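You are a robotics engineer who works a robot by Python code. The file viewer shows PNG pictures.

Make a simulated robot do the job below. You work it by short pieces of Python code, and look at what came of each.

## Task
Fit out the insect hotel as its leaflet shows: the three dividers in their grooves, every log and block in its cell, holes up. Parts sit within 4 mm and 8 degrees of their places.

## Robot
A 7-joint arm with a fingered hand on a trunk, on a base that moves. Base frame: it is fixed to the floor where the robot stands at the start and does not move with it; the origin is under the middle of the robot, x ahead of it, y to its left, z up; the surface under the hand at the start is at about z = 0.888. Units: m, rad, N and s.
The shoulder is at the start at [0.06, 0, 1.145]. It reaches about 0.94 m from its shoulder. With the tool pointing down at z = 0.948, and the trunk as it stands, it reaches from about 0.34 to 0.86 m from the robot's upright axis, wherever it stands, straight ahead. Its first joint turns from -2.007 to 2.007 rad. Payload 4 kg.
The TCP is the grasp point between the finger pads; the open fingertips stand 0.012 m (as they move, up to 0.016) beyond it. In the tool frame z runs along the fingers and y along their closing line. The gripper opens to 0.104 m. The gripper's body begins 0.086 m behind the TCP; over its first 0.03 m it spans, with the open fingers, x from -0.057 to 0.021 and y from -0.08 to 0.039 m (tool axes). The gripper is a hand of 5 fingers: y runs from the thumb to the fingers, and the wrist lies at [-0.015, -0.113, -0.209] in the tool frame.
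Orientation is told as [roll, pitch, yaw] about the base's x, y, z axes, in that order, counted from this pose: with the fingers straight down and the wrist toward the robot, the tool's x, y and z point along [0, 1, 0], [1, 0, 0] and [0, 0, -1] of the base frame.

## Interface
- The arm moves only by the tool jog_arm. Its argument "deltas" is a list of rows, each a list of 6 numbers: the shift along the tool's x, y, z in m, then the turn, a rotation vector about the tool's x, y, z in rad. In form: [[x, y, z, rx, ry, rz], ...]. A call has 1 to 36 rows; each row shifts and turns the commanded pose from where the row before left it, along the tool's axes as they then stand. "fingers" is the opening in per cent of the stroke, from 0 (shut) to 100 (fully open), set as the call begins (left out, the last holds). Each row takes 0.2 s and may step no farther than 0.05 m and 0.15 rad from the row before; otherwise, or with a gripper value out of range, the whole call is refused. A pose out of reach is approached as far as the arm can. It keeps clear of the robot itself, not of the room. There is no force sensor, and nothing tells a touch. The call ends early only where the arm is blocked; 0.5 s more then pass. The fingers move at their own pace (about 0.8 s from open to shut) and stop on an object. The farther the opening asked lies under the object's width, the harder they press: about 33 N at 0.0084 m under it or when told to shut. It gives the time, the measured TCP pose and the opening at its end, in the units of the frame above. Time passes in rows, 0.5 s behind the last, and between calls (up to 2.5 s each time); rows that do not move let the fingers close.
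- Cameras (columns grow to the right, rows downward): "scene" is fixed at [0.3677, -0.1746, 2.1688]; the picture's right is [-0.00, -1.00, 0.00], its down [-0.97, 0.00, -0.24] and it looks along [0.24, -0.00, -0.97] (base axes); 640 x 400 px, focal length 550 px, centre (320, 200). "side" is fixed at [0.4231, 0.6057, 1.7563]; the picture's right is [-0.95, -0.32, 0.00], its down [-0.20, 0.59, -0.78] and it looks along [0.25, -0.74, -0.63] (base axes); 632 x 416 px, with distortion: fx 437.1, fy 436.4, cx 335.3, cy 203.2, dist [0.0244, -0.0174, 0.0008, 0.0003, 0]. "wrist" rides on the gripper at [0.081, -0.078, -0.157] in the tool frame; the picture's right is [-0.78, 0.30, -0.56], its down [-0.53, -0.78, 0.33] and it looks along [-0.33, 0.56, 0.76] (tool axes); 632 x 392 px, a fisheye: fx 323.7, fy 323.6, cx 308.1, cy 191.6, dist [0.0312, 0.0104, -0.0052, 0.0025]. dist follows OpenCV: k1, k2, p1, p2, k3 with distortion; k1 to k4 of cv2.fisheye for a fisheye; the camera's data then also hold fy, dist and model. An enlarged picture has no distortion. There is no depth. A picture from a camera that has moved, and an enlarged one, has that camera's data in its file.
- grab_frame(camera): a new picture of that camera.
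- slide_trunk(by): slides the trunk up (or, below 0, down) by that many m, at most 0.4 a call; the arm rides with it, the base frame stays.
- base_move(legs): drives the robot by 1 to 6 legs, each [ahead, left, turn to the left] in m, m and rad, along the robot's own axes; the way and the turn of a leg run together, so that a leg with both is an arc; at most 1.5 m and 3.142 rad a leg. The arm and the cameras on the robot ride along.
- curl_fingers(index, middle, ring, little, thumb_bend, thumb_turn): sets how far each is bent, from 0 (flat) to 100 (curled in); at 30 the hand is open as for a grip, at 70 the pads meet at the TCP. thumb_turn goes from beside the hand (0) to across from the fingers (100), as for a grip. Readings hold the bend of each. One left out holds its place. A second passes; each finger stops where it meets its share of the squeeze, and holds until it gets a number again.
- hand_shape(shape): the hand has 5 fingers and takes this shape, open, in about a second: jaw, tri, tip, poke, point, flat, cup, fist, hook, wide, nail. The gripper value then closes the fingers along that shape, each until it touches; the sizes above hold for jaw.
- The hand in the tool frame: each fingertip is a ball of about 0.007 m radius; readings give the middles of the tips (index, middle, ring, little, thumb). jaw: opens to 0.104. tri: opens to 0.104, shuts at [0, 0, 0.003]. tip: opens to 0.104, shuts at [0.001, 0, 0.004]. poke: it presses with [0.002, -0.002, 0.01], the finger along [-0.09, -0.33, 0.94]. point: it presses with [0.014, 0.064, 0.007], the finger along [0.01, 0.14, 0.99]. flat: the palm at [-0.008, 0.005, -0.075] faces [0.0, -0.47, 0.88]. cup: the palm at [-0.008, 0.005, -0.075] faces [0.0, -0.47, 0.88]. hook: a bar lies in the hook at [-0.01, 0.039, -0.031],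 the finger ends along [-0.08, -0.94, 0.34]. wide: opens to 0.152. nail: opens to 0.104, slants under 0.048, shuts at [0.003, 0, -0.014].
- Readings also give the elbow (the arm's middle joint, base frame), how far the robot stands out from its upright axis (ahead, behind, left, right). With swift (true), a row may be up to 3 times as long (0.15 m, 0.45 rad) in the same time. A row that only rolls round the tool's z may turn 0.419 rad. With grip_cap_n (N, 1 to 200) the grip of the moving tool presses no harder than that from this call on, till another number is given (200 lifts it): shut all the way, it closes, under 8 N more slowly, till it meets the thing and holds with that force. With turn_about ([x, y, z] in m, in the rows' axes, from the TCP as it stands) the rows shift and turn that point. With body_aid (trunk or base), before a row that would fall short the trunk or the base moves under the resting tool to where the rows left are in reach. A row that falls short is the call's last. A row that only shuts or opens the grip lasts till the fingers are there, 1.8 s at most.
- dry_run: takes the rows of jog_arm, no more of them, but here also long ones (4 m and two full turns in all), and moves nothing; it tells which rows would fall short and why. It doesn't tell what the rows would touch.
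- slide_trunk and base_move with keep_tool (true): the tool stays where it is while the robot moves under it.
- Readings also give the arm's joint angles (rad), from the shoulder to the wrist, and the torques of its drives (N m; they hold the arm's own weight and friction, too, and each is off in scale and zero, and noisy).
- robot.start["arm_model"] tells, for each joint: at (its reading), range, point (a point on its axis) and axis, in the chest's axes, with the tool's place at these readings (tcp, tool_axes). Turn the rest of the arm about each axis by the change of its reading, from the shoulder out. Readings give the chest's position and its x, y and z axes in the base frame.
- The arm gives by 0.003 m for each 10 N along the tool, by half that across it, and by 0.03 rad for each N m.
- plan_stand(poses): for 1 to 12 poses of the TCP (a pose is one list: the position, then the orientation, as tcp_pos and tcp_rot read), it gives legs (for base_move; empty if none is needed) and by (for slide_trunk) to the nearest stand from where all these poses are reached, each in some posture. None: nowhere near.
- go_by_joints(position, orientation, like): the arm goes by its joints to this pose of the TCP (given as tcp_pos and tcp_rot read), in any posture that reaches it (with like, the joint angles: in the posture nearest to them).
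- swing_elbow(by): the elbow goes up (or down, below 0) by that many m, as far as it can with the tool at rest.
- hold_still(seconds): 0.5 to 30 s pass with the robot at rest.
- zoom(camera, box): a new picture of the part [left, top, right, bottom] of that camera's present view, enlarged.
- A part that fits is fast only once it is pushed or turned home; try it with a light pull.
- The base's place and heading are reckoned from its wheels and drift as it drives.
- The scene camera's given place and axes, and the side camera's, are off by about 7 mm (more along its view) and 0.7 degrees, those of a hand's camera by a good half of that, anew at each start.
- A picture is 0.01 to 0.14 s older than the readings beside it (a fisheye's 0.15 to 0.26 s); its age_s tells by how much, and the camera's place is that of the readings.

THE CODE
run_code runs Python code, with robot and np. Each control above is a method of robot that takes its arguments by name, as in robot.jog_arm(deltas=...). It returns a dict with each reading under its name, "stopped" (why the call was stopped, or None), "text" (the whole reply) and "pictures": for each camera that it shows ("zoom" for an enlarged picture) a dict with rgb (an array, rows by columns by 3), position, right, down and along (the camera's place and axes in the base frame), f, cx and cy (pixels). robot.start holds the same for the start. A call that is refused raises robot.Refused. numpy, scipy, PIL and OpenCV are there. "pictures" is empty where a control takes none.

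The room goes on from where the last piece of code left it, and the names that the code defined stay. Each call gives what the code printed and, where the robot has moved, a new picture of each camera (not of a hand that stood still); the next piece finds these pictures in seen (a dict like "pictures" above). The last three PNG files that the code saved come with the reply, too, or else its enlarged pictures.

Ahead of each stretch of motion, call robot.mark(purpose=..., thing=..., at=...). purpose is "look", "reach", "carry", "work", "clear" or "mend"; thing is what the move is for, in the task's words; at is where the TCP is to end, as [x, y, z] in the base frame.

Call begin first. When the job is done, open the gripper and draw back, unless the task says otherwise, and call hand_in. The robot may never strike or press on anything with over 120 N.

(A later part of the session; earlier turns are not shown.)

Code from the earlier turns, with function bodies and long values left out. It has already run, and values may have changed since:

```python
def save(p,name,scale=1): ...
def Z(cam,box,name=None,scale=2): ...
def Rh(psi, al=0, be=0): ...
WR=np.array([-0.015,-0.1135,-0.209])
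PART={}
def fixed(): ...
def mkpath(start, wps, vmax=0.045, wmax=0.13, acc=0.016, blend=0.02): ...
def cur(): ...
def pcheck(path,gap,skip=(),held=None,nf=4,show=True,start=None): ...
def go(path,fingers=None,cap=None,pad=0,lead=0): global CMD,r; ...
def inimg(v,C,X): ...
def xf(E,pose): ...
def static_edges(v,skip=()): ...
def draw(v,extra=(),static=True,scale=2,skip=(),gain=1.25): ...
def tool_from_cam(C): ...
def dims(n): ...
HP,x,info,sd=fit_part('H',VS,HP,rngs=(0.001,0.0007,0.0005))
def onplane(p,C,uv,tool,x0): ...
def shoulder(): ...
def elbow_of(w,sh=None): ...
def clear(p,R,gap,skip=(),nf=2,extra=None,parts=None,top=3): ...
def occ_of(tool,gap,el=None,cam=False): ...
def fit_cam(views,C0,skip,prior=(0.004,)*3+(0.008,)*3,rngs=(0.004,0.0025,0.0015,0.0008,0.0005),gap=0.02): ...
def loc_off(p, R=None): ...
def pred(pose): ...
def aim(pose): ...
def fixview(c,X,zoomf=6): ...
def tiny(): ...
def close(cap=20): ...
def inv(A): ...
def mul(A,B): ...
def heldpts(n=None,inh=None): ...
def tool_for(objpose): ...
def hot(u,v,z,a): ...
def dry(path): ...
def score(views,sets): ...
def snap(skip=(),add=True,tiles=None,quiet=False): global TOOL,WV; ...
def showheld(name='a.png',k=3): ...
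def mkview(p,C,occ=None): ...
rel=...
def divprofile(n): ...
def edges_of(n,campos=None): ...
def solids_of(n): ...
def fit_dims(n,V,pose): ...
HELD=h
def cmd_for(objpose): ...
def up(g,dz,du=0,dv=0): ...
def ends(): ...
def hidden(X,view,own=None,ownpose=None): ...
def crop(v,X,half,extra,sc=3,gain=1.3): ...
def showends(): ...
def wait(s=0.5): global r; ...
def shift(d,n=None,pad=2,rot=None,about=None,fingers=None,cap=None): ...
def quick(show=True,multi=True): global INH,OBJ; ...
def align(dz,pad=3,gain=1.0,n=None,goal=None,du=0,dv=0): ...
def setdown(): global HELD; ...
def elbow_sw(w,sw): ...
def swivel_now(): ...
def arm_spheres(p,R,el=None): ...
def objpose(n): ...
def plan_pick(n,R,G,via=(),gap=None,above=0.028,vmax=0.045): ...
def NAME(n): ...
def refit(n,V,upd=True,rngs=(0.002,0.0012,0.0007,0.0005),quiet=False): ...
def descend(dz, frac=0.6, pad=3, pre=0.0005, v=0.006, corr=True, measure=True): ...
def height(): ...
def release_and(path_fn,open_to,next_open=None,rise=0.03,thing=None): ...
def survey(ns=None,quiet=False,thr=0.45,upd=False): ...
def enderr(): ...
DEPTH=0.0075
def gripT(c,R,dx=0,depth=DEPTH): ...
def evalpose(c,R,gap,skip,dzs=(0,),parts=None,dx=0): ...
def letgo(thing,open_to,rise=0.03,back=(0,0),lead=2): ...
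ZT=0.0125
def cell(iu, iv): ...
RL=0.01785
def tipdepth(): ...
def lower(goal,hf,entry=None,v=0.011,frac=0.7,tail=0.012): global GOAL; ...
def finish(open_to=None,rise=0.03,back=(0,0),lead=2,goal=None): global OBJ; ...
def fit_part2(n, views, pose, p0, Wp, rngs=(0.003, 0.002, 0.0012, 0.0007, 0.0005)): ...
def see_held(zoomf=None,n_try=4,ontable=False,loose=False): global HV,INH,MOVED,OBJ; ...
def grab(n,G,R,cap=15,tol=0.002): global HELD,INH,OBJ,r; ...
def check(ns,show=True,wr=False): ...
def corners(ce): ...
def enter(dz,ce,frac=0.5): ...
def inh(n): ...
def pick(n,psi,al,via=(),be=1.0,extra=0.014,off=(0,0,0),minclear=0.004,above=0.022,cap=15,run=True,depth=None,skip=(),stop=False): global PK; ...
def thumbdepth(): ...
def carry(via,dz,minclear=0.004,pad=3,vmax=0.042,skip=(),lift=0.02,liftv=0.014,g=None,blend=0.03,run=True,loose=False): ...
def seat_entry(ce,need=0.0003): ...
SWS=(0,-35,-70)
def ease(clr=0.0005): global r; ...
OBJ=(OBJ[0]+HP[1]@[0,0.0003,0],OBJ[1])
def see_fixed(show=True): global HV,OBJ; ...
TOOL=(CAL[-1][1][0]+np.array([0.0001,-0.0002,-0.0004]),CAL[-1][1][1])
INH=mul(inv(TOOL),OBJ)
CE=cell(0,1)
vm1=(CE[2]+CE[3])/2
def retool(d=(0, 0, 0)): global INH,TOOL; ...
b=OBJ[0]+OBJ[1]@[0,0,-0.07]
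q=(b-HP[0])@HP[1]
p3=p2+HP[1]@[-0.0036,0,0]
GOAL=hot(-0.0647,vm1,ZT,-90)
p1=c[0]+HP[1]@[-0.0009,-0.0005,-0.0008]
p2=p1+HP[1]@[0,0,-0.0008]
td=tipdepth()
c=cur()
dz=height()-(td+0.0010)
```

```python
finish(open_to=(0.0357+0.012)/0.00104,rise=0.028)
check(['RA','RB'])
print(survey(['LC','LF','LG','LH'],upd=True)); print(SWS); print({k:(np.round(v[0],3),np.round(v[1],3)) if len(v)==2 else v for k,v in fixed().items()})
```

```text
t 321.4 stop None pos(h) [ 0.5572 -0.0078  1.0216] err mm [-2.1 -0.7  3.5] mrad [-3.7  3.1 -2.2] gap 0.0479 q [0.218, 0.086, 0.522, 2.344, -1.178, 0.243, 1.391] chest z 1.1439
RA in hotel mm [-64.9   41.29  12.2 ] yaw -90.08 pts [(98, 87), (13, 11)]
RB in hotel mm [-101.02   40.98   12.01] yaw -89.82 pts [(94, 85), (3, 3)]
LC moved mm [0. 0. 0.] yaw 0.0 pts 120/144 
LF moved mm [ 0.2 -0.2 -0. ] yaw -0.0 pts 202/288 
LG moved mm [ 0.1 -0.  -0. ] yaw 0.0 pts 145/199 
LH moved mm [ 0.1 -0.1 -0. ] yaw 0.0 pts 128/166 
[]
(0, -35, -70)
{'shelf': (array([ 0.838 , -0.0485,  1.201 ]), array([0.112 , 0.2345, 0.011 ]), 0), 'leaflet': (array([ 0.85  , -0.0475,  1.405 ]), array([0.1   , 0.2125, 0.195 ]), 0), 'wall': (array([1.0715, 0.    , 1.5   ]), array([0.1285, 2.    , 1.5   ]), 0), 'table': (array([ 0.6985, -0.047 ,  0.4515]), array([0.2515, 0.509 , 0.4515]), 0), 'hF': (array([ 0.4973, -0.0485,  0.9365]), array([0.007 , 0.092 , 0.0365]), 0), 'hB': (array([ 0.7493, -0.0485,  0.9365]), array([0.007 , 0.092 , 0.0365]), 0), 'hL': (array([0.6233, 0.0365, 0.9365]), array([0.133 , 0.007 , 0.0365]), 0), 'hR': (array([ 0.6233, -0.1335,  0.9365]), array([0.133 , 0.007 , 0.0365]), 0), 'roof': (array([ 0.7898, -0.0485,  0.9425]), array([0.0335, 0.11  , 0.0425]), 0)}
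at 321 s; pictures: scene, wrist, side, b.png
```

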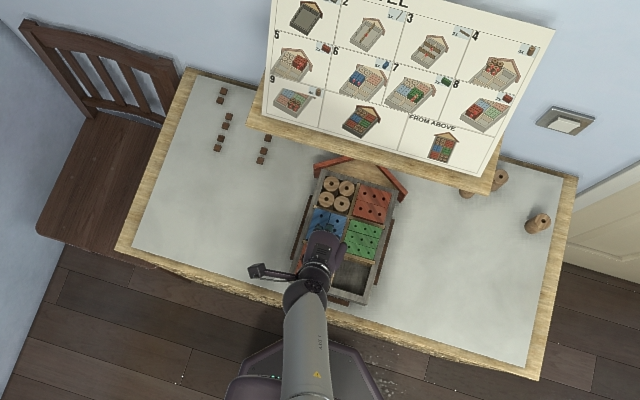

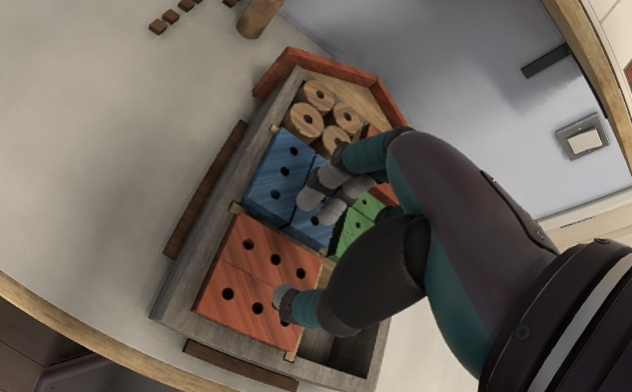

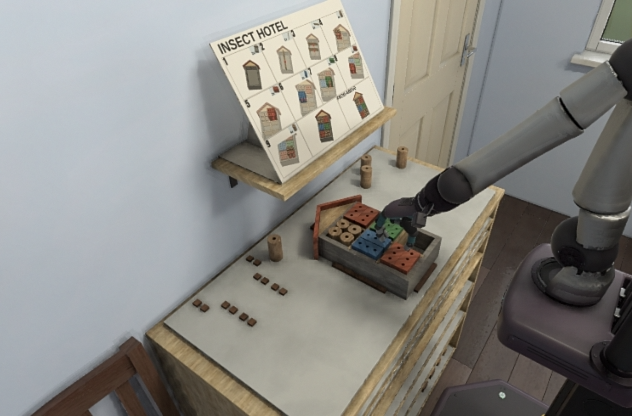

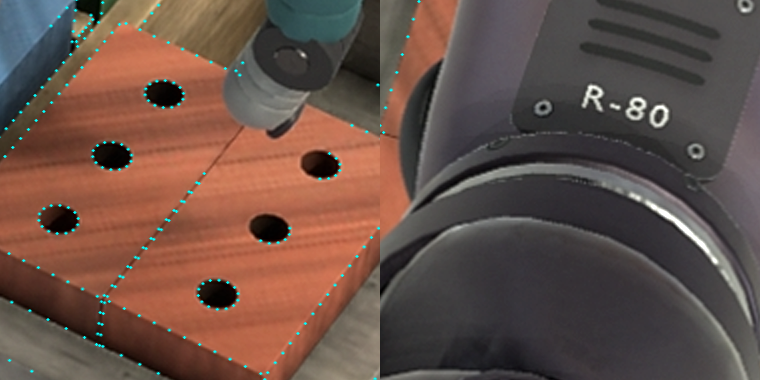

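```python
tiny()
n='LC'; print(PART[n])
for be in(1,):
  for al in(0,15,25,30,35,40,45,-15,-30,-40):
    s=''
    for psi in(-45,-30,-15,0,15,30,45,60,75):
        R=Rh(psi,al,be); dep=max(DEPTH+0.0005,0.006+0.0085*abs(np.sin(np.radians(al)))); G=gripT(PART[n]['c'],R,0,dep)
        cl=min(clear(G+[0,0,dz],R,0.05,skip=[n],top=1)[0] for dz in(0,0.012))
        s+=' %3d:%4d %-5s %.2f|'%(psi,cl[0]*1000,cl[1][:2]+cl[2][:3],np.linalg.norm(G+R@WR-shoulder()))
    print(be,al,s)
print(swivel_now(), DEPTH)
```

```text
{'c': array([0.8446, 0.1146, 0.9729]), 'a': -1.628499151964485e-05}
1 0  -45: -41 shwri 0.62| -30: -41 shwri 0.60| -15: -41 shwri 0.58|   0: -41 shwri 0.57|  15: -41 shwri 0.56|  30: -41 shwri 0.57|  45: -47 shfor 0.59|  60: -49 shfor 0.61|  75: -48 shfor 0.64|
1 15  -45: -36 shfor 0.68| -30: -36 shfor 0.64| -15: -37 shwri 0.61|   0: -37 shwri 0.59|  15: -36 shwri 0.57|  30: -37 shwri 0.56|  45: -37 shwri 0.56|  60: -39 shfor 0.57|  75: -47 shfor 0.59|
1 25  -45: -11 shfor 0.71| -30: -24 shfor 0.67| -15: -24 shfor 0.64|   0: -26 shwri 0.60|  15: -21 shwri 0.57|  30: -16 shwri 0.55|  45: -19 shwri 0.54|  60: -25 shwri 0.55|  75: -29 shfor 0.56|
1 30  -45:  -4 shfor 0.72| -30: -17 shfor 0.69| -15: -20 shfor 0.65|   0: -15 shfor 0.61|  15: -12 shwri 0.58|  30:  -5 shwri 0.55|  45:  -4 shwri 0.54|  60: -11 shwri 0.53|  75: -18 shwri 0.54|
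1 35  -45:   3 shfor 0.74| -30:  10 shfor 0.70| -15:  -7 shfor 0.66|   0:  -4 shfor 0.62|  15:  -2 shwri 0.58|  30:   7 shwri 0.55|  45:   9 shwri 0.53|  60:   4 shwri 0.52|  75:  -5 shwri 0.53|
1 40  -45:  10 wacam 0.76| -30:  22 shfor 0.71| -15:   3 shfor 0.67|   0:   6 shfor 0.63|  15:  11 shwri 0.58|  30:  20 shwri 0.55|  45:  21 roth  0.52|  60:  17 roth  0.51|  75:   9 roth  0.52|
1 45  -45:   6 wacam 0.77| -30:  31 wapal 0.73| -15:  19 shfor 0.68|   0:  17 shfor 0.63|  15:  26 shfor 0.59|  30:  28 roth  0.55|  45:  21 roth  0.52|  60:  17 roth  0.50|  75:   9 roth  0.50|
1 -15  -45: -24 shwri 0.57| -30: -21 shwri 0.55| -15: -25 shwri 0.55|   0: -30 shwri 0.55|  15: -37 shfor 0.57|  30: -40 shfor 0.59|  45: -48 shfor 0.62|  60: -48 shfor 0.65|  75: -40 shfor 0.69|
1 -30  -45: -11 rocur 0.53| -30: -10 rocur 0.52| -15:  -4 rocur 0.52|   0:  -7 shfor 0.54|  15: -22 shfor 0.57|  30: -33 shfor 0.61|  45: -40 shfor 0.65|  60: -17 shfor 0.69|  75: -29 wawri 0.74|
1 -40  -45: -15 rocur 0.50| -30: -13 rocur 0.50| -15: -14 rocur 0.51|   0:   1 shcam 0.54|  15: -10 shfor 0.58|  30: -20 shfor 0.62|  45: -20 shfor 0.67|  60: -14 wawri 0.72|  75: -57 wawri 0.76|
-2 0.0075
at 321 s; pictures: a.png
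```

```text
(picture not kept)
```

```python
CE=cell(0,0); print(CE)
POS={'FR':(CE[0]+RL,CE[2]+RL),'FL':(CE[0]+RL,CE[3]-RL),'RR':(CE[1]-RL,CE[2]+RL),'RL':(CE[1]-RL,CE[3]-RL)}
def minh(pos,R,dep,gaps=(0.031,0.044),parts=None):
    c=hot(*pos,ZT,0)[0]
    for h in np.arange(0,0.04,0.001):
        G=gripT(c+[0,0,h],R,0,dep); cl=min(clear(G,R,g,top=1,parts=parts)[0] for g in gaps)
        if cl[0]>=0.001: return int(round(h*1000)),cl[1],cl[2]
    return 99,'',''
al=42; dep=0.006+0.0085*np.sin(np.radians(al))
for k in('FR','FL'):
    print(k,[(psi,minh(POS[k],Rh(psi,al,1),dep)) for psi in(-30,-15,0,15,30,45)])
for psi in(25,35,45):
    R=Rh(psi,al,1); G=gripT(PART['LC']['c'],R,0,dep)
    print(psi,'wrist',G+R@WR,'cam',G+R@[0.088,-0.088,-0.171],'knuckle',G+R@[0.009,0.026,-0.078],clear(G,R,0.05,skip=['LC'],top=4),clear(G+[0,0,0.01],R,0.05,skip=['LC'],top=2))
Z('side',[190,140,350,270],'a.png',1)
```

```text
[-0.119  -0.0457 -0.078  -0.0044]
FR [(-30, (9, 'hF', 'th')), (-15, (9, 'hF', 'th')), (0, (9, 'hF', 'th')), (15, (9, 'hF', 'th')), (30, (9, 'hF', 'th')), (45, (9, 'hF', 'th'))]
FL [(-30, (11, 'RB', 'th')), (-15, (9, 'hF', 'th')), (0, (9, 'RA', 'f0')), (15, (17, 'RA', 'f0')), (30, (22, 'RA', 'f0')), (45, (26, 'RB', 'f0'))]
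25 wrist [0.6835 0.1826 1.1277] cam [0.6855 0.2403 1.0309] knuckle [0.8408 0.1807 1.0161] [(0.0311, 'roof', 'th'), (0.0314, 'shelf', 'wrist'), (0.0453, 'table', 'f0'), (0.0521, 'wall', 'f1')] [(0.0234, 'shelf', 'wrist'), (0.0311, 'roof', 'th')]
35 wrist [0.6742 0.1536 1.1277] cam [0.6661 0.2107 1.0309] knuckle [0.8294 0.1791 1.0161] [(0.0261, 'roof', 'th'), (0.0371, 'shelf', 'wrist'), (0.0453, 'table', 'f0'), (0.0579, 'wall', 'f1')] [(0.0261, 'roof', 'th'), (0.0296, 'shelf', 'wrist')]
45 wrist [0.67   0.1234 1.1277] cam [0.6521 0.1783 1.0309] knuckle [0.8184 0.1755 1.0161] [(0.0217, 'roof', 'th'), (0.0398, 'shelf', 'wrist'), (0.0453, 'table', 'f0'), (0.063, 'wall', 'f1')] [(0.0217, 'roof', 'th'), (0.0327, 'shelf', 'wrist')]
at 321 s; pictures: a.png
```

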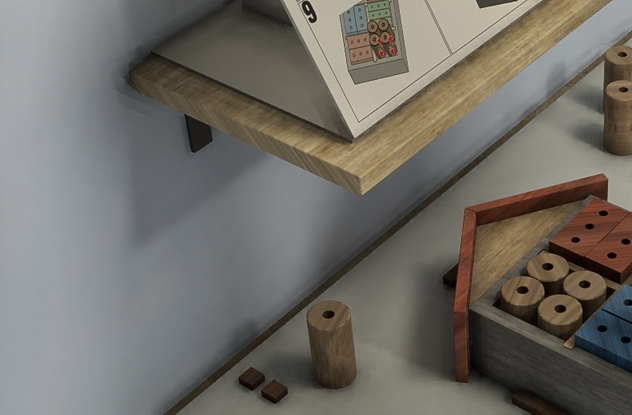

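```python
c=cur(); print(c[0]); SWS=(25,0,-35,-70)
Rl=Rh(35,41,1)
viaLC=[((0.575,0.03,1.03),Rh(5,8,1)),((0.70,0.118,1.022),Rh(30,38,1)),((0.79,0.122,1.0),None)]
pick('LC',35,41,via=viaLC,above=0.018,run=False,stop=True); dry(PK[4]); tiny()
```

```text
[ 0.5593 -0.0071  1.0181]
16 rows; clearances:
   ('LC', (0.0063, 'th', [0.844, 0.117, 0.973]))
   ('shelf', (0.0134, 'wrist', [0.844, 0.117, 0.991]))
   ('RB', (0.0248, 'th', [0.56, -0.005, 1.021]))
   ('BA', (0.025, 'f0', [0.56, -0.005, 1.021]))
   ('BB', (0.0251, 'f1', [0.56, -0.005, 1.021]))
reach 0.54
NOT RUN
every row is in reach
at 321 s; pictures: scene, wrist, side, a.png
```

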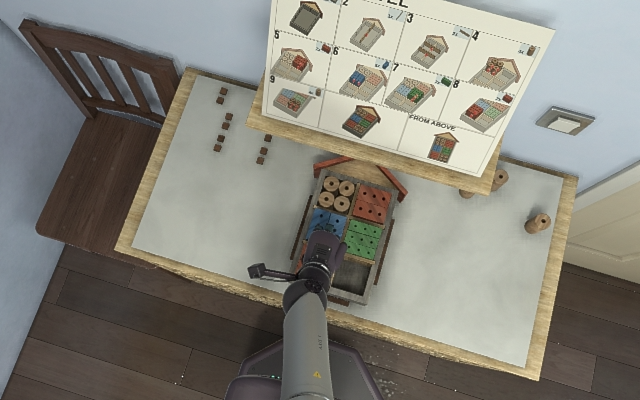

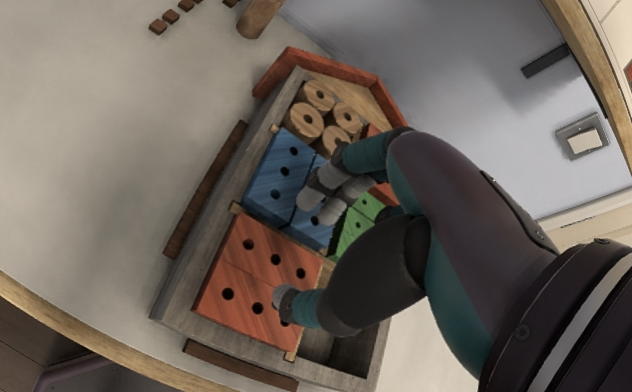

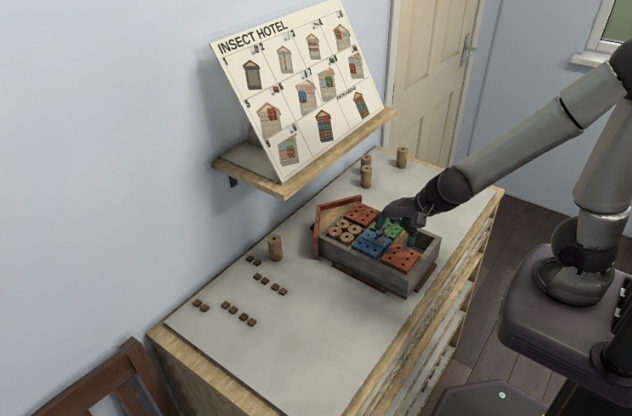

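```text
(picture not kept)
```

```python
viaLC=[((0.575,0.03,1.03),Rh(5,8,1)),((0.70,0.118,1.022),Rh(30,40,1)),((0.79,0.122,1.002),None)]
ok=pick('LC',35,43,via=viaLC,above=0.018,stop=True)
if ok: showheld(); print(INH[0],tipdepth(),thumbdepth())
```

```text
16 rows; clearances:
   ('LC', (0.0063, 'th', [0.844, 0.117, 0.973]))
   ('shelf', (0.0185, 'wrist', [0.844, 0.117, 0.991]))
   ('RB', (0.0248, 'th', [0.56, -0.005, 1.021]))
   ('BA', (0.025, 'f0', [0.56, -0.005, 1.021]))
   ('BB', (0.0251, 'f1', [0.56, -0.005, 1.021]))
reach 0.539
t 325.8 stop None pos(h) [0.8421 0.1169 0.99  ] err mm [-1.3 -0.9  3.8] mrad [-4.1  5.9 -6.8] gap 0.0494 q [-0.209, 0.902, 0.436, 1.403, -1.773, 0.689, 0.894] chest z 1.1434
true tool [0.8432 0.1156 0.992 ] | vs pred mm [-0.6 -1.2  1.1] mrad [-1.5 -5.7 -3.5] | true-read [ 1.1 -1.2  2. ] [-5.9 -4.8  3.2] | pts 155/176
swivel -20
t 327.4 stop None pos(h) [0.8428 0.1174 0.9605] err mm [-1.  -1.7  2.6] mrad [-6.7  0.7 -0.1] gap 0.0494 q [-0.225, 0.951, 0.41, 1.401, -1.847, 0.677, 0.972] chest z 1.1434
true tool [0.8438 0.1171 0.9639] | vs pred mm [-0.  -0.2  0.4] mrad [-1.5 -3.3 -0.2] | true-read [ 0.9 -0.3  3.4] [-3.9 -1.2 -3.1] | pts 130/140
off grip mm (x,y,z tool) [-0.1  0.1 -0.2] swivel -20
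t 328.9 stop None pos(h) [0.8432 0.1174 0.9604] err mm [-0.6 -1.7  2.5] mrad [-6.1 -0.1 -1.1] gap 0.0316 q [-0.225, 0.951, 0.41, 1.4, -1.845, 0.675, 0.97] chest z 1.1434
gap 0.0301 [59.0, 59.0, 99.0, 100.0, 57.0, 100.0] [ 0.0098  0.0211  0.0035 -0.0088  0.0215  0.0045  0.0014 -0.0231  0.0027]
true tool [0.8438 0.1172 0.9637] | vs pred mm [-0. -0.  0.] mrad [-0.  0.  0.] | true-read [ 0.5 -0.3  3.3] [-3.7  1.3 -2. ] | pts 0/0
LC in hand moved mm [0.9 1.1 0.3] mrad [-21.5  -9.7] pts [(114, 99), (48, 38)]
[-0.008   0.0006 -0.0055] 0.02548630964452525 0.020738085088851103
at 330 s; pictures: scene, wrist, side, a.png
```

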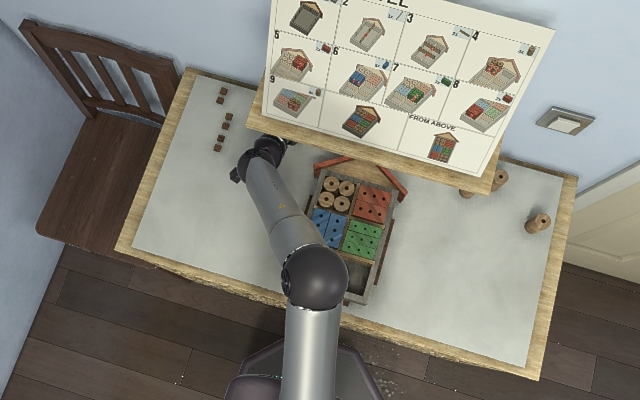

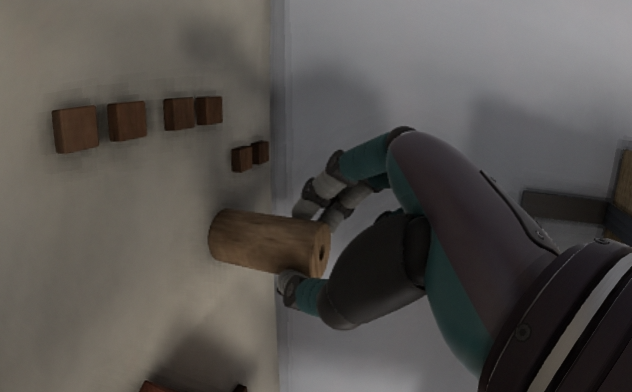

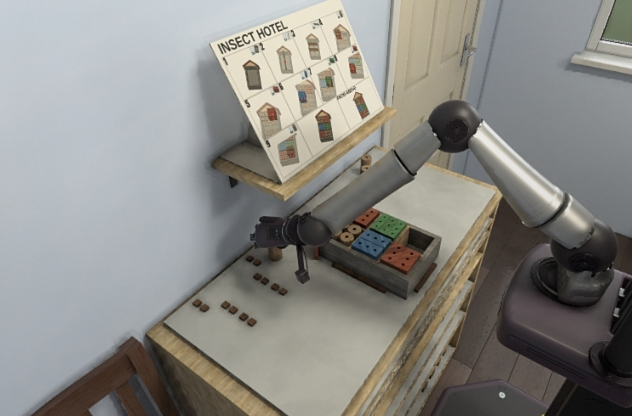

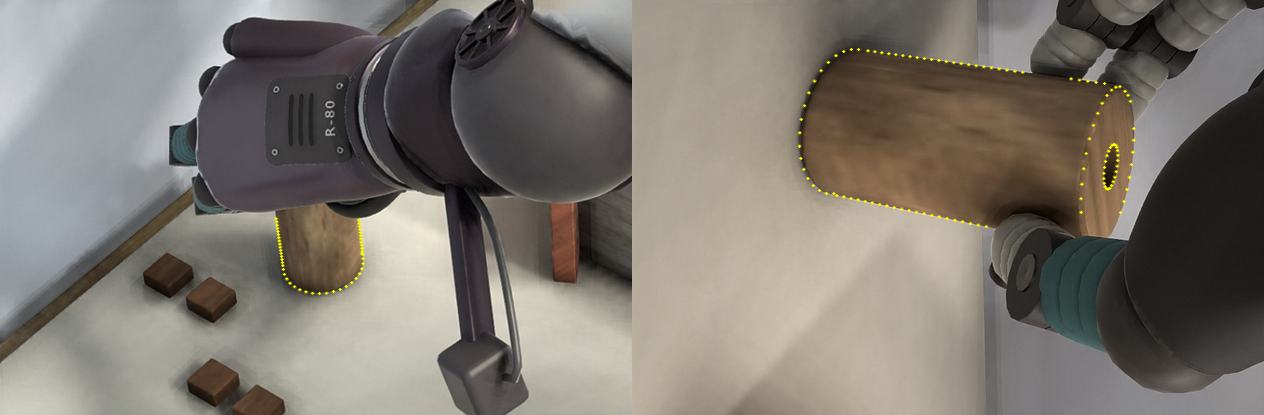

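```python
def tryc(via,dz,lift=0.018):
    hov=aim(tool_for(up(GOAL,dz))); c=cur()
    path=mkpath(c,[(c[0]+[0,0,lift],c[1],0.014)]+[(np.array(w[0],float),hov[1] if w[1] is None else w[1]) for w in via]+[(hov[0],hov[1],0.02)],vmax=0.042,wmax=0.12,blend=0.03)
    pcheck([pred(q) for q in path],0.0337,held=heldpts(),start=TOOL)
    fin=aim(tool_for(up(GOAL,0.008))); print('reach',np.linalg.norm(fin[0]+fin[1]@WR-shoulder())); dry(path+mkpath(hov,[fin]))
c=cur()
for psi in(0,15):
    GOAL=hot(POS['FR'][0]+0.005,POS['FR'][1]+0.005,ZT,psi)
    via=[((0.76,0.116,0.99),c[1]),((0.665,0.105,1.058),Rh(25,43,1)),((0.56,-0.05,1.06),None)]
    tryc(via,0.064)
tiny()
```

```text
17 rows; clearances:
   ('hF', (0.0089, 'held', [0.527, -0.101, 1.04]))
   ('hR', (0.0089, 'held', [0.527, -0.101, 1.04]))
   ('RA', (0.0148, 'held', [0.552, -0.062, 1.059]))
   ('RB', (0.016, 'held', [0.552, -0.062, 1.059]))
   ('BA', (0.0195, 'held', [0.624, 0.042, 1.064]))
reach 0.24272871764231624
every row is in reach

17 rows; clearances:
   ('hR', (0.0092, 'held', [0.526, -0.102, 1.04]))
   ('hF', (0.0093, 'held', [0.526, -0.102, 1.04]))
   ('RA', (0.0148, 'held', [0.552, -0.063, 1.059]))
   ('RB', (0.0159, 'held', [0.549, -0.068, 1.057]))
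   ('BA', (0.0196, 'held', [0.624, 0.042, 1.064]))
reach 0.20067808731864697
every row is in reach
at 330 s; pictures: scene, wrist, side, a.png
```

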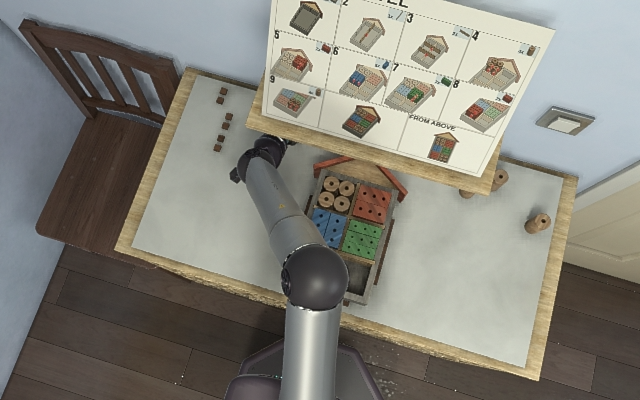

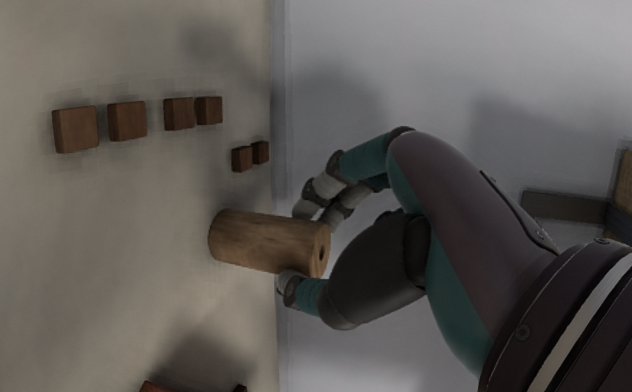

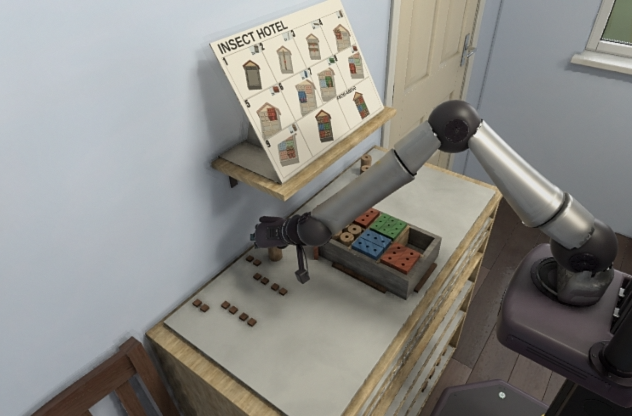

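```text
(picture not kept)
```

```python
GOAL=hot(POS['FR'][0]+0.005,POS['FR'][1]+0.005,ZT,0)
ok=carry(via,0.064,minclear=0.003,lift=0.018)
if ok: showheld(); print(tipdepth(),thumbdepth())
```

```text
17 rows; clearances:
   ('hF', (0.0089, 'held', [0.527, -0.101, 1.04]))
   ('hR', (0.0089, 'held', [0.527, -0.101, 1.04]))
   ('RA', (0.0148, 'held', [0.552, -0.062, 1.059]))
   ('RB', (0.016, 'held', [0.552, -0.062, 1.059]))
   ('BA', (0.0195, 'held', [0.624, 0.042, 1.064]))
t 334.5 stop None pos(h) [ 0.5246 -0.1015  1.0369] err mm [-1.9  0.2  3.1] mrad [-2.4  3.3 -2.2] gap 0.0296 q [-0.094, 0.143, 0.426, 2.405, -1.454, 0.92, 1.408] chest z 1.1444
true tool [ 0.5263 -0.1016  1.0408] | vs pred mm [-0.5 -0.2  0.9] mrad [ 3.1  5.4 -3.3] | true-read [ 1.7 -0.1  3.9] [-1.3  2.6 -1.6] | pts 1407/1712
LC in hand moved mm [ 0.4 -0.2 -0. ] mrad [-22.9  -3.9] pts [(111, 103), (47, 47), (56, 17)]
bottom centre - goal mm [-0.17 -1.81 64.95] rot mrad [-19.7   1.6  -3.5] bottom z 0.9803
0.025466151831653905 0.019626452144725352
at 334 s; pictures: scene, wrist, side, a.png
```

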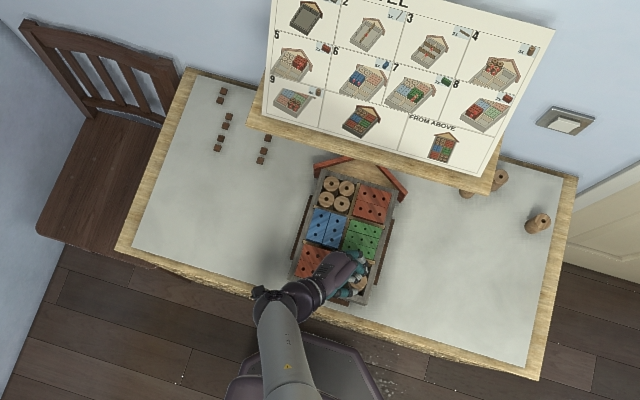

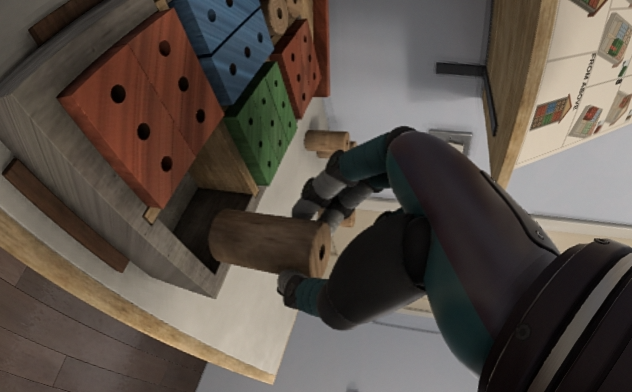

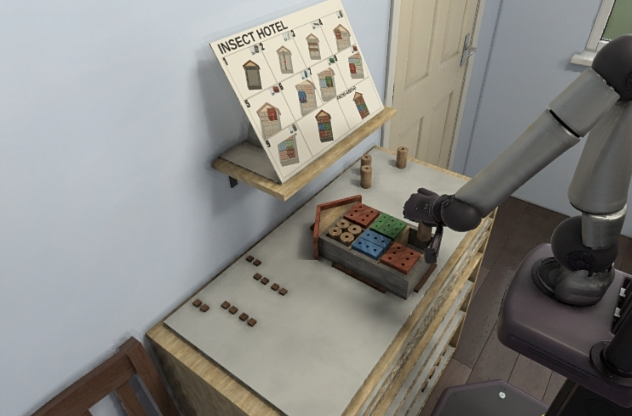

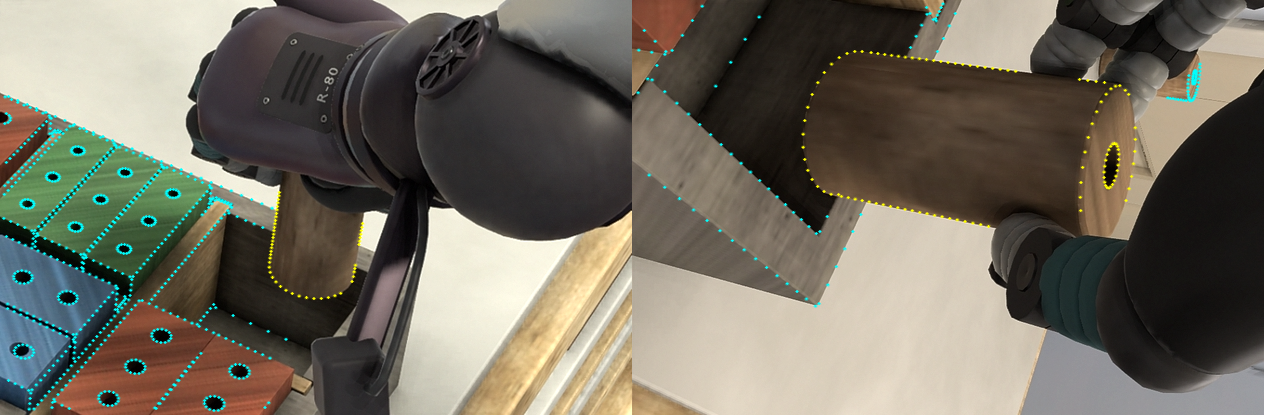

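```python
lower(hot(POS['FR'][0]-0.0002,POS['FR'][1]-0.0002,ZT,0),thumbdepth()-0.0124+0.0012,entry=GOAL,frac=0.8); print(height(),thumbdepth()); showheld()
```

```text
t 336.7 stop None pos(h) [ 0.5202 -0.1065  0.9823] err mm [-1.1 -0.5  5. ] mrad [-0.2  4.6  0.9] gap 0.0296 q [-0.089, 0.351, 0.422, 2.45, -1.691, 0.969, 1.709] chest z 1.1444
true tool [ 0.522  -0.1065  0.9851] | vs pred mm [ 0.4 -0.4  0.7] mrad [ 2.1  2.  -1.1] | true-read [ 1.8 -0.   2.8] [-1.7  2.2 -5.2] | pts 849/971
LC in hand moved mm [0.  0.1 0. ] mrad [7.6 1.4] pts [(65, 55), (21, 21), (53, 12)]
bottom centre - goal mm [0.73 0.11 9.2 ] rot mrad [ 5.6  2.6 -4. ] bottom z 0.9245
0.009195653941884674 0.0196319213310474
at 337 s; pictures: scene, wrist, side, a.png
```

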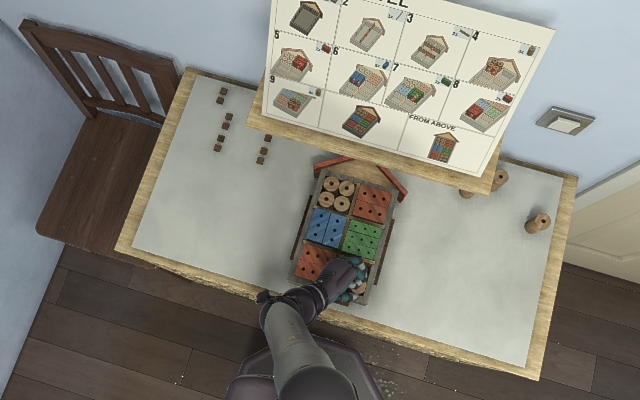

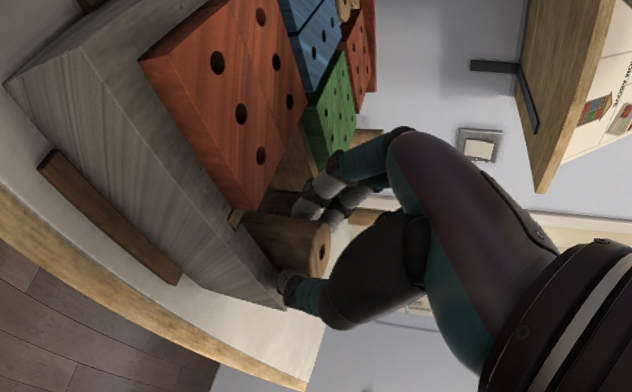

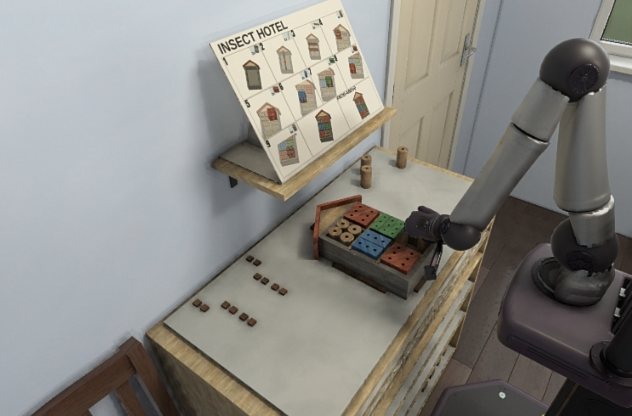

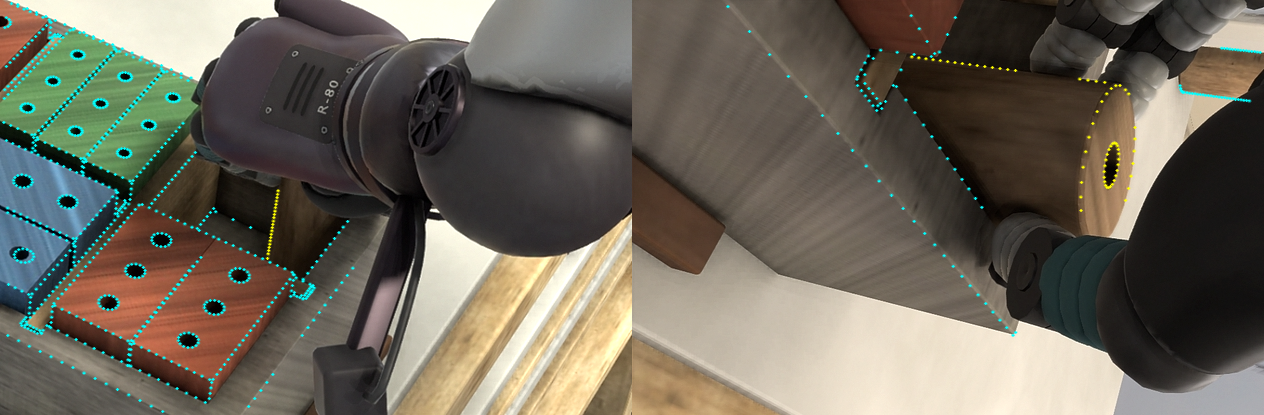

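```python
a=crop(HV[1],OBJ[0],400,[(HELD,OBJ)],sc=4,gain=1.7); save(a,'a.png')
```

```text
at 337 s; pictures: a.png
```

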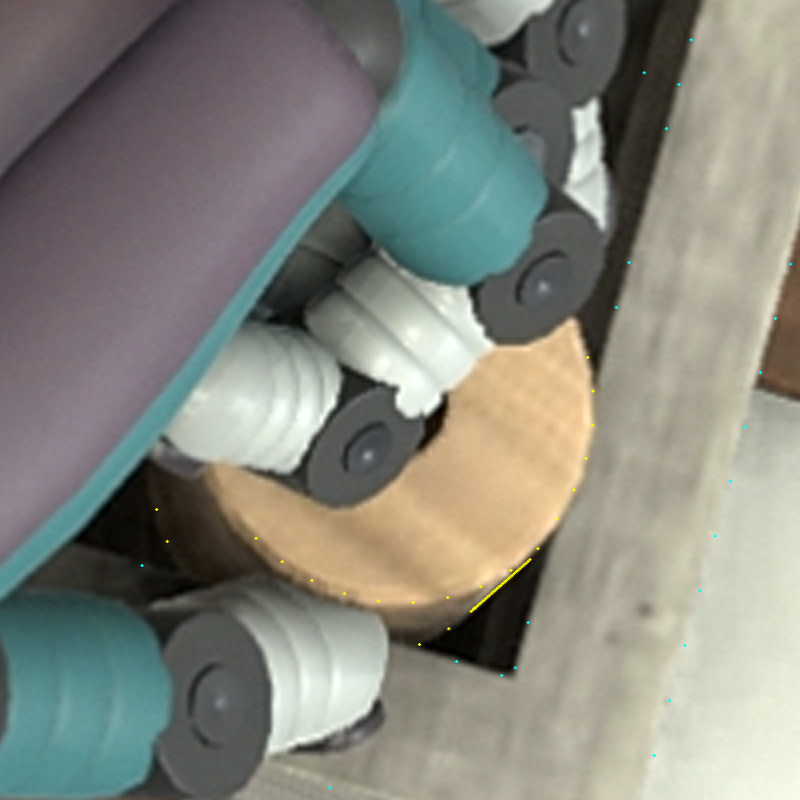

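```python
shift([-0.0007,-0.0002,-0.0008],n=1,pad=0)
finish(open_to=(0.0357+0.009)/0.00104,rise=0.04,goal=hot(*POS['FR'],ZT,0))
check(['LC'])
SWS=(25,0,-35,-70)
for n in('LH','LG','LF'):
  print(n,PART[n]['c'])
  for al in(-15,0,10,20):
    s=''
    for psi in(-30,-15,0,15,30,45,60,75):
        R=Rh(psi,al,1); dep=max(DEPTH+0.0005,0.006+0.0085*abs(np.sin(np.radians(al)))); G=gripT(PART[n]['c'],R,0,dep)
        cl=min(clear(G+[0,0,dz],R,0.05,skip=[n],top=1)[0] for dz in(0,0.03))
        s+=' %3d:%4d %-5s %.2f|'%(psi,cl[0]*1000,cl[1][:2]+cl[2][:3],np.linalg.norm(G+R@WR-shoulder()))
    print(al,s)
```

```text
t 337.2 stop None pos(h) [ 0.5199 -0.1063  0.9819] err mm [-0.7 -0.1  5.4] mrad [-4.2  3.6 -0.1] gap 0.0296 q [-0.091, 0.354, 0.422, 2.45, -1.691, 0.97, 1.712] chest z 1.1444
t 339.5 stop None pos(h) [ 0.519  -0.1061  1.02  ] err mm [-1.6  0.   3.5] mrad [-4.2  5.6 -1.1] gap 0.0453 q [-0.068, 0.183, 0.442, 2.442, -1.529, 0.911, 1.508] chest z 1.1444
LC in hotel mm [-100.74  -60.54   12.28] yaw 0.01 pts [(23, 22), (52, 11)]
LH [ 0.8209 -0.2994  0.973 ]
-15  -30: -20 shcam 0.53| -15: -20 shcam 0.55|   0: -20 shcam 0.58|  15: -19 shcam 0.61|  30:   1 shcam 0.65|  45:  19 LGcur 0.68|  60:  24 LGcur 0.71|  75:  20 LGth  0.74|
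0  -30: -39 shwri 0.54| -15: -32 shwri 0.54|   0: -10 shwri 0.55|  15:   1 shcam 0.57|  30:   9 shcam 0.60|  45:  16 shcam 0.63|  60:  31 shfor 0.66|  75:  23 LGth  0.69|
10  -30: -48 shwri 0.55| -15: -40 shwri 0.54|   0: -33 shwri 0.54|  15: -15 shwri 0.55|  30:   9 shwri 0.57|  45:  26 shfor 0.59|  60:  31 shfor 0.62|  75:  23 LGth  0.65|
20  -30: -51 shwri 0.56| -15: -40 shwri 0.54|   0: -30 shwri 0.53|  15: -21 shwri 0.53|  30: -10 shwri 0.54|  45:  12 shwri 0.56|  60:  32 LGth  0.59|  75:  23 LGth  0.62|
LG [ 0.8562 -0.3539  0.9731]
-15  -30: -20 shcam 0.59| -15: -16 shcam 0.61|   0:   5 shcam 0.64|  15:  24 waf1  0.67|  30:  22 wapal 0.70|  45:  12 wapal 0.74|  60:   5 wapal 0.77|  75:   4 wapal 0.80|
0  -30: -29 shfor 0.59| -15:  -4 shcam 0.60|   0:  -4 shcam 0.61|  15:  -2 shcam 0.63|  30:  19 shcam 0.66|  45:  27 wapal 0.69|  60:  23 LHf0  0.72|  75:  14 LHf0  0.75|
10  -30: -50 shwri 0.60| -15: -35 shfor 0.59|   0:  -5 shfor 0.59|  15:  13 shcam 0.61|  30:  17 shcam 0.63|  45:  31 LHf0  0.65|  60:  21 LHf0  0.68|  75:  12 LHf0  0.71|
20  -30: -51 shwri 0.61| -15: -51 shwri 0.59|   0: -31 shwri 0.58|  15:  -4 shfor 0.58|  30:  21 shfor 0.59|  45:  27 LHf0  0.62|  60:  17 LHf0  0.65|  75:   8 LHf0  0.68|
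LF [ 0.782  -0.4674  0.9731]
-15  -30:  52 taf1  0.59| -15:  52 taf1  0.61|   0:  52 taf1  0.65|  15:  52 taf1  0.68|  30:  52 taf1  0.72|  45:  52 taf1  0.75|  60:  52 taf1  0.78|  75:  52 taf1  0.80|
0  -30:  40 shcam 0.58| -15:  53 shcam 0.59|   0:  54 tath  0.61|  15:  54 tath  0.64|  30:  54 tath  0.67|  45:  54 tath  0.70|  60:  54 tath  0.73|  75:  54 tath  0.75|
10  -30:  28 shcam 0.58| -15:  36 shcam 0.58|   0:  53 taf0  0.59|  15:  53 taf0  0.61|  30:  53 taf0  0.63|  45:  53 taf0  0.66|  60:  53 taf0  0.69|  75:  53 taf0  0.72|
20  -30:  29 shfor 0.58| -15:  41 shcam 0.57|   0:  51 taf0  0.57|  15:  51 taf0  0.58|  30:  51 taf0  0.60|  45:  51 taf0  0.62|  60:  51 taf0  0.65|  75:  51 taf0  0.69|
at 340 s; pictures: scene, wrist, side, b.png
```

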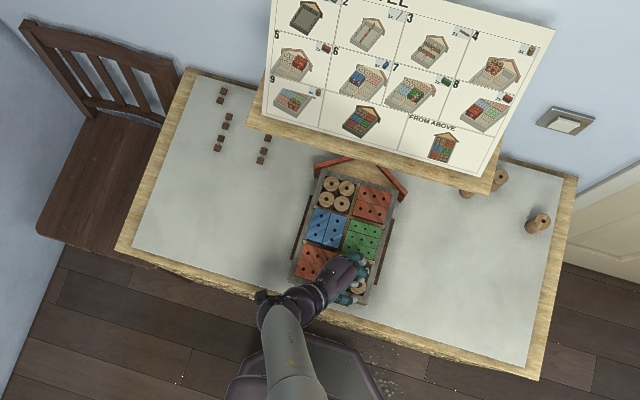

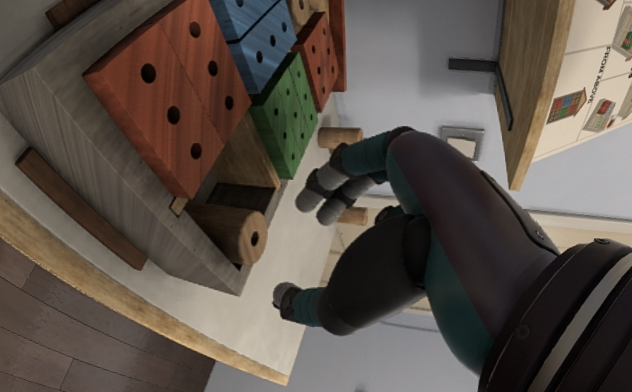

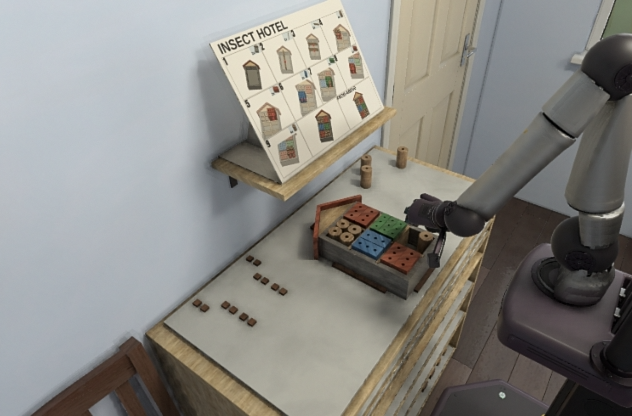

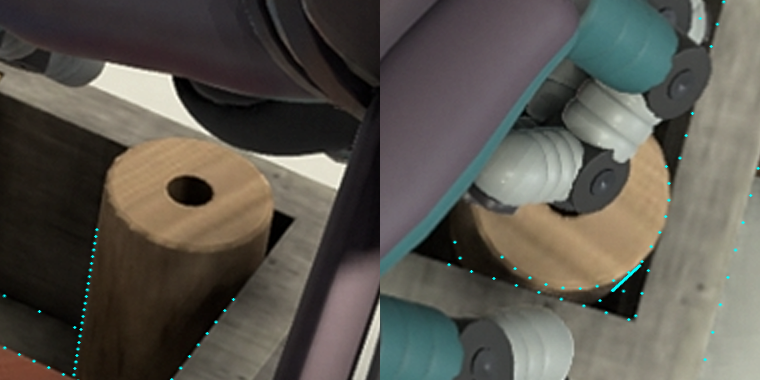

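```python
c=cur(); SWS=(50,25,0,-35,-70)
viaH=[((0.54,-0.135,1.03),Rh(5,38,1)),((0.72,-0.30,1.02),Rh(52,12,1))]
pick('LH',57,10,via=viaH,above=0.02,run=False,stop=True); dry(PK[4]); tiny()
```

```text
17 rows; clearances:
   ('LH', (0.0063, 'th', [0.821, -0.299, 0.977]))
   ('shelf', (0.0163, 'forearm', [0.821, -0.299, 0.968]))
   ('LC', (0.0227, 'f0', [0.522, -0.108, 1.02]))
   ('LG', (0.0336, 'th', [0.821, -0.299, 0.977]))
   ('GC', (0.0345, 'f0', [0.522, -0.108, 1.02]))
reach 0.618
NOT RUN
every row is in reach
at 340 s; pictures: scene, wrist, side, a.png
```

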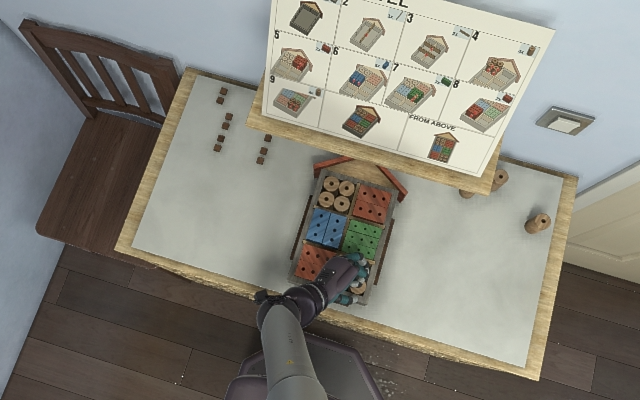

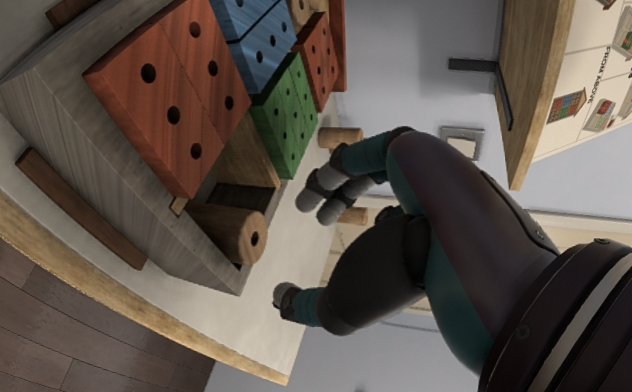

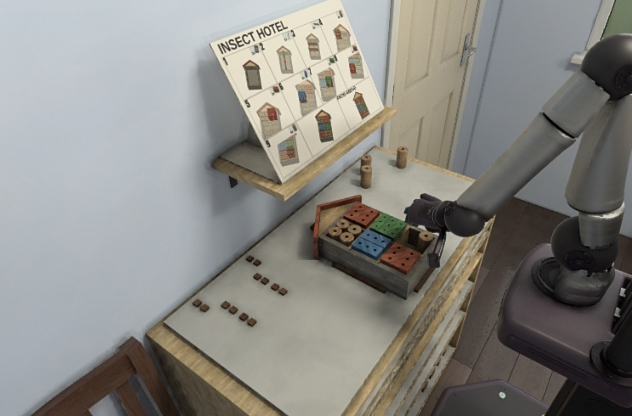

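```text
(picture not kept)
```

```python
ok=pick('LH',57,10,via=viaH,above=0.02,stop=True)
if ok: showheld(); print(INH[0],tipdepth(),thumbdepth())
```

```text
17 rows; clearances:
   ('LH', (0.0063, 'th', [0.821, -0.299, 0.977]))
   ('shelf', (0.0163, 'forearm', [0.821, -0.299, 0.968]))
   ('LC', (0.0227, 'f0', [0.522, -0.108, 1.02]))
   ('LG', (0.0336, 'th', [0.821, -0.299, 0.977]))
   ('GC', (0.0345, 'f0', [0.522, -0.108, 1.02]))
reach 0.618
t 344.2 stop None pos(h) [ 0.8186 -0.2975  0.9904] err mm [-3.3 -0.9  3.1] mrad [-7.6  2.4 -0.8] gap 0.0486 q [0.529, 0.988, 0.08, 0.995, -2.456, -1.045, 1.272] chest z 1.1447
true tool [ 0.8203 -0.2987  0.9933] | vs pred mm [-0.4 -0.1  0.3] mrad [-3.   2.2 -1.2] | true-read [ 1.7 -1.2  2.9] [ 0.5  3.9 -1.5] | pts 298/357
swivel -4
t 345.7 stop None pos(h) [ 0.821  -0.2971  0.9649] err mm [-1.5 -0.6  2.6] mrad [-10.8   4.6  -2. ] gap 0.0486 q [0.527, 1.026, 0.079, 0.998, -2.438, -1.014, 1.239] chest z 1.1447
true tool [ 0.821  -0.2978  0.9688] | vs pred mm [-0.1  0.8  0.5] mrad [-5.9  1.9 -3. ] | true-read [-0.  -0.7  3.9] [-0.9  2.8 -2.8] | pts 210/247
off grip mm (x,y,z tool) [ 0.2  0.8 -0.4] swivel -4
t 347.5 stop None pos(h) [ 0.821  -0.2967  0.9651] err mm [-1.5 -0.1  2.8] mrad [-10.8   4.6  -2. ] gap 0.028 q [0.527, 1.025, 0.079, 1.0, -2.438, -1.012, 1.237] chest z 1.1447
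gap 0.0288 [60.0, 60.0, 100.0, 100.0, 58.0, 100.0] [ 0.0096  0.0201  0.0033 -0.0098  0.0212  0.0047 -0.0001 -0.0231  0.0031]
true tool [ 0.8211 -0.2979  0.9687] | vs pred mm [0.1 0.4 0.2] mrad [-1.9  4.   1.1] | true-read [ 0.1 -1.2  3.5] [ 0.6  5.7 -0. ] | pts 104/126
LH in hand moved mm [1.9 1.2 0.2] mrad [-35.5  11.3] pts [(110, 100), (117, 96), (18, 17)]
[-0.0025  0.0006 -0.0041] 0.016122352692501063 0.015795005908887154
at 349 s; pictures: scene, wrist, side, a.png
```

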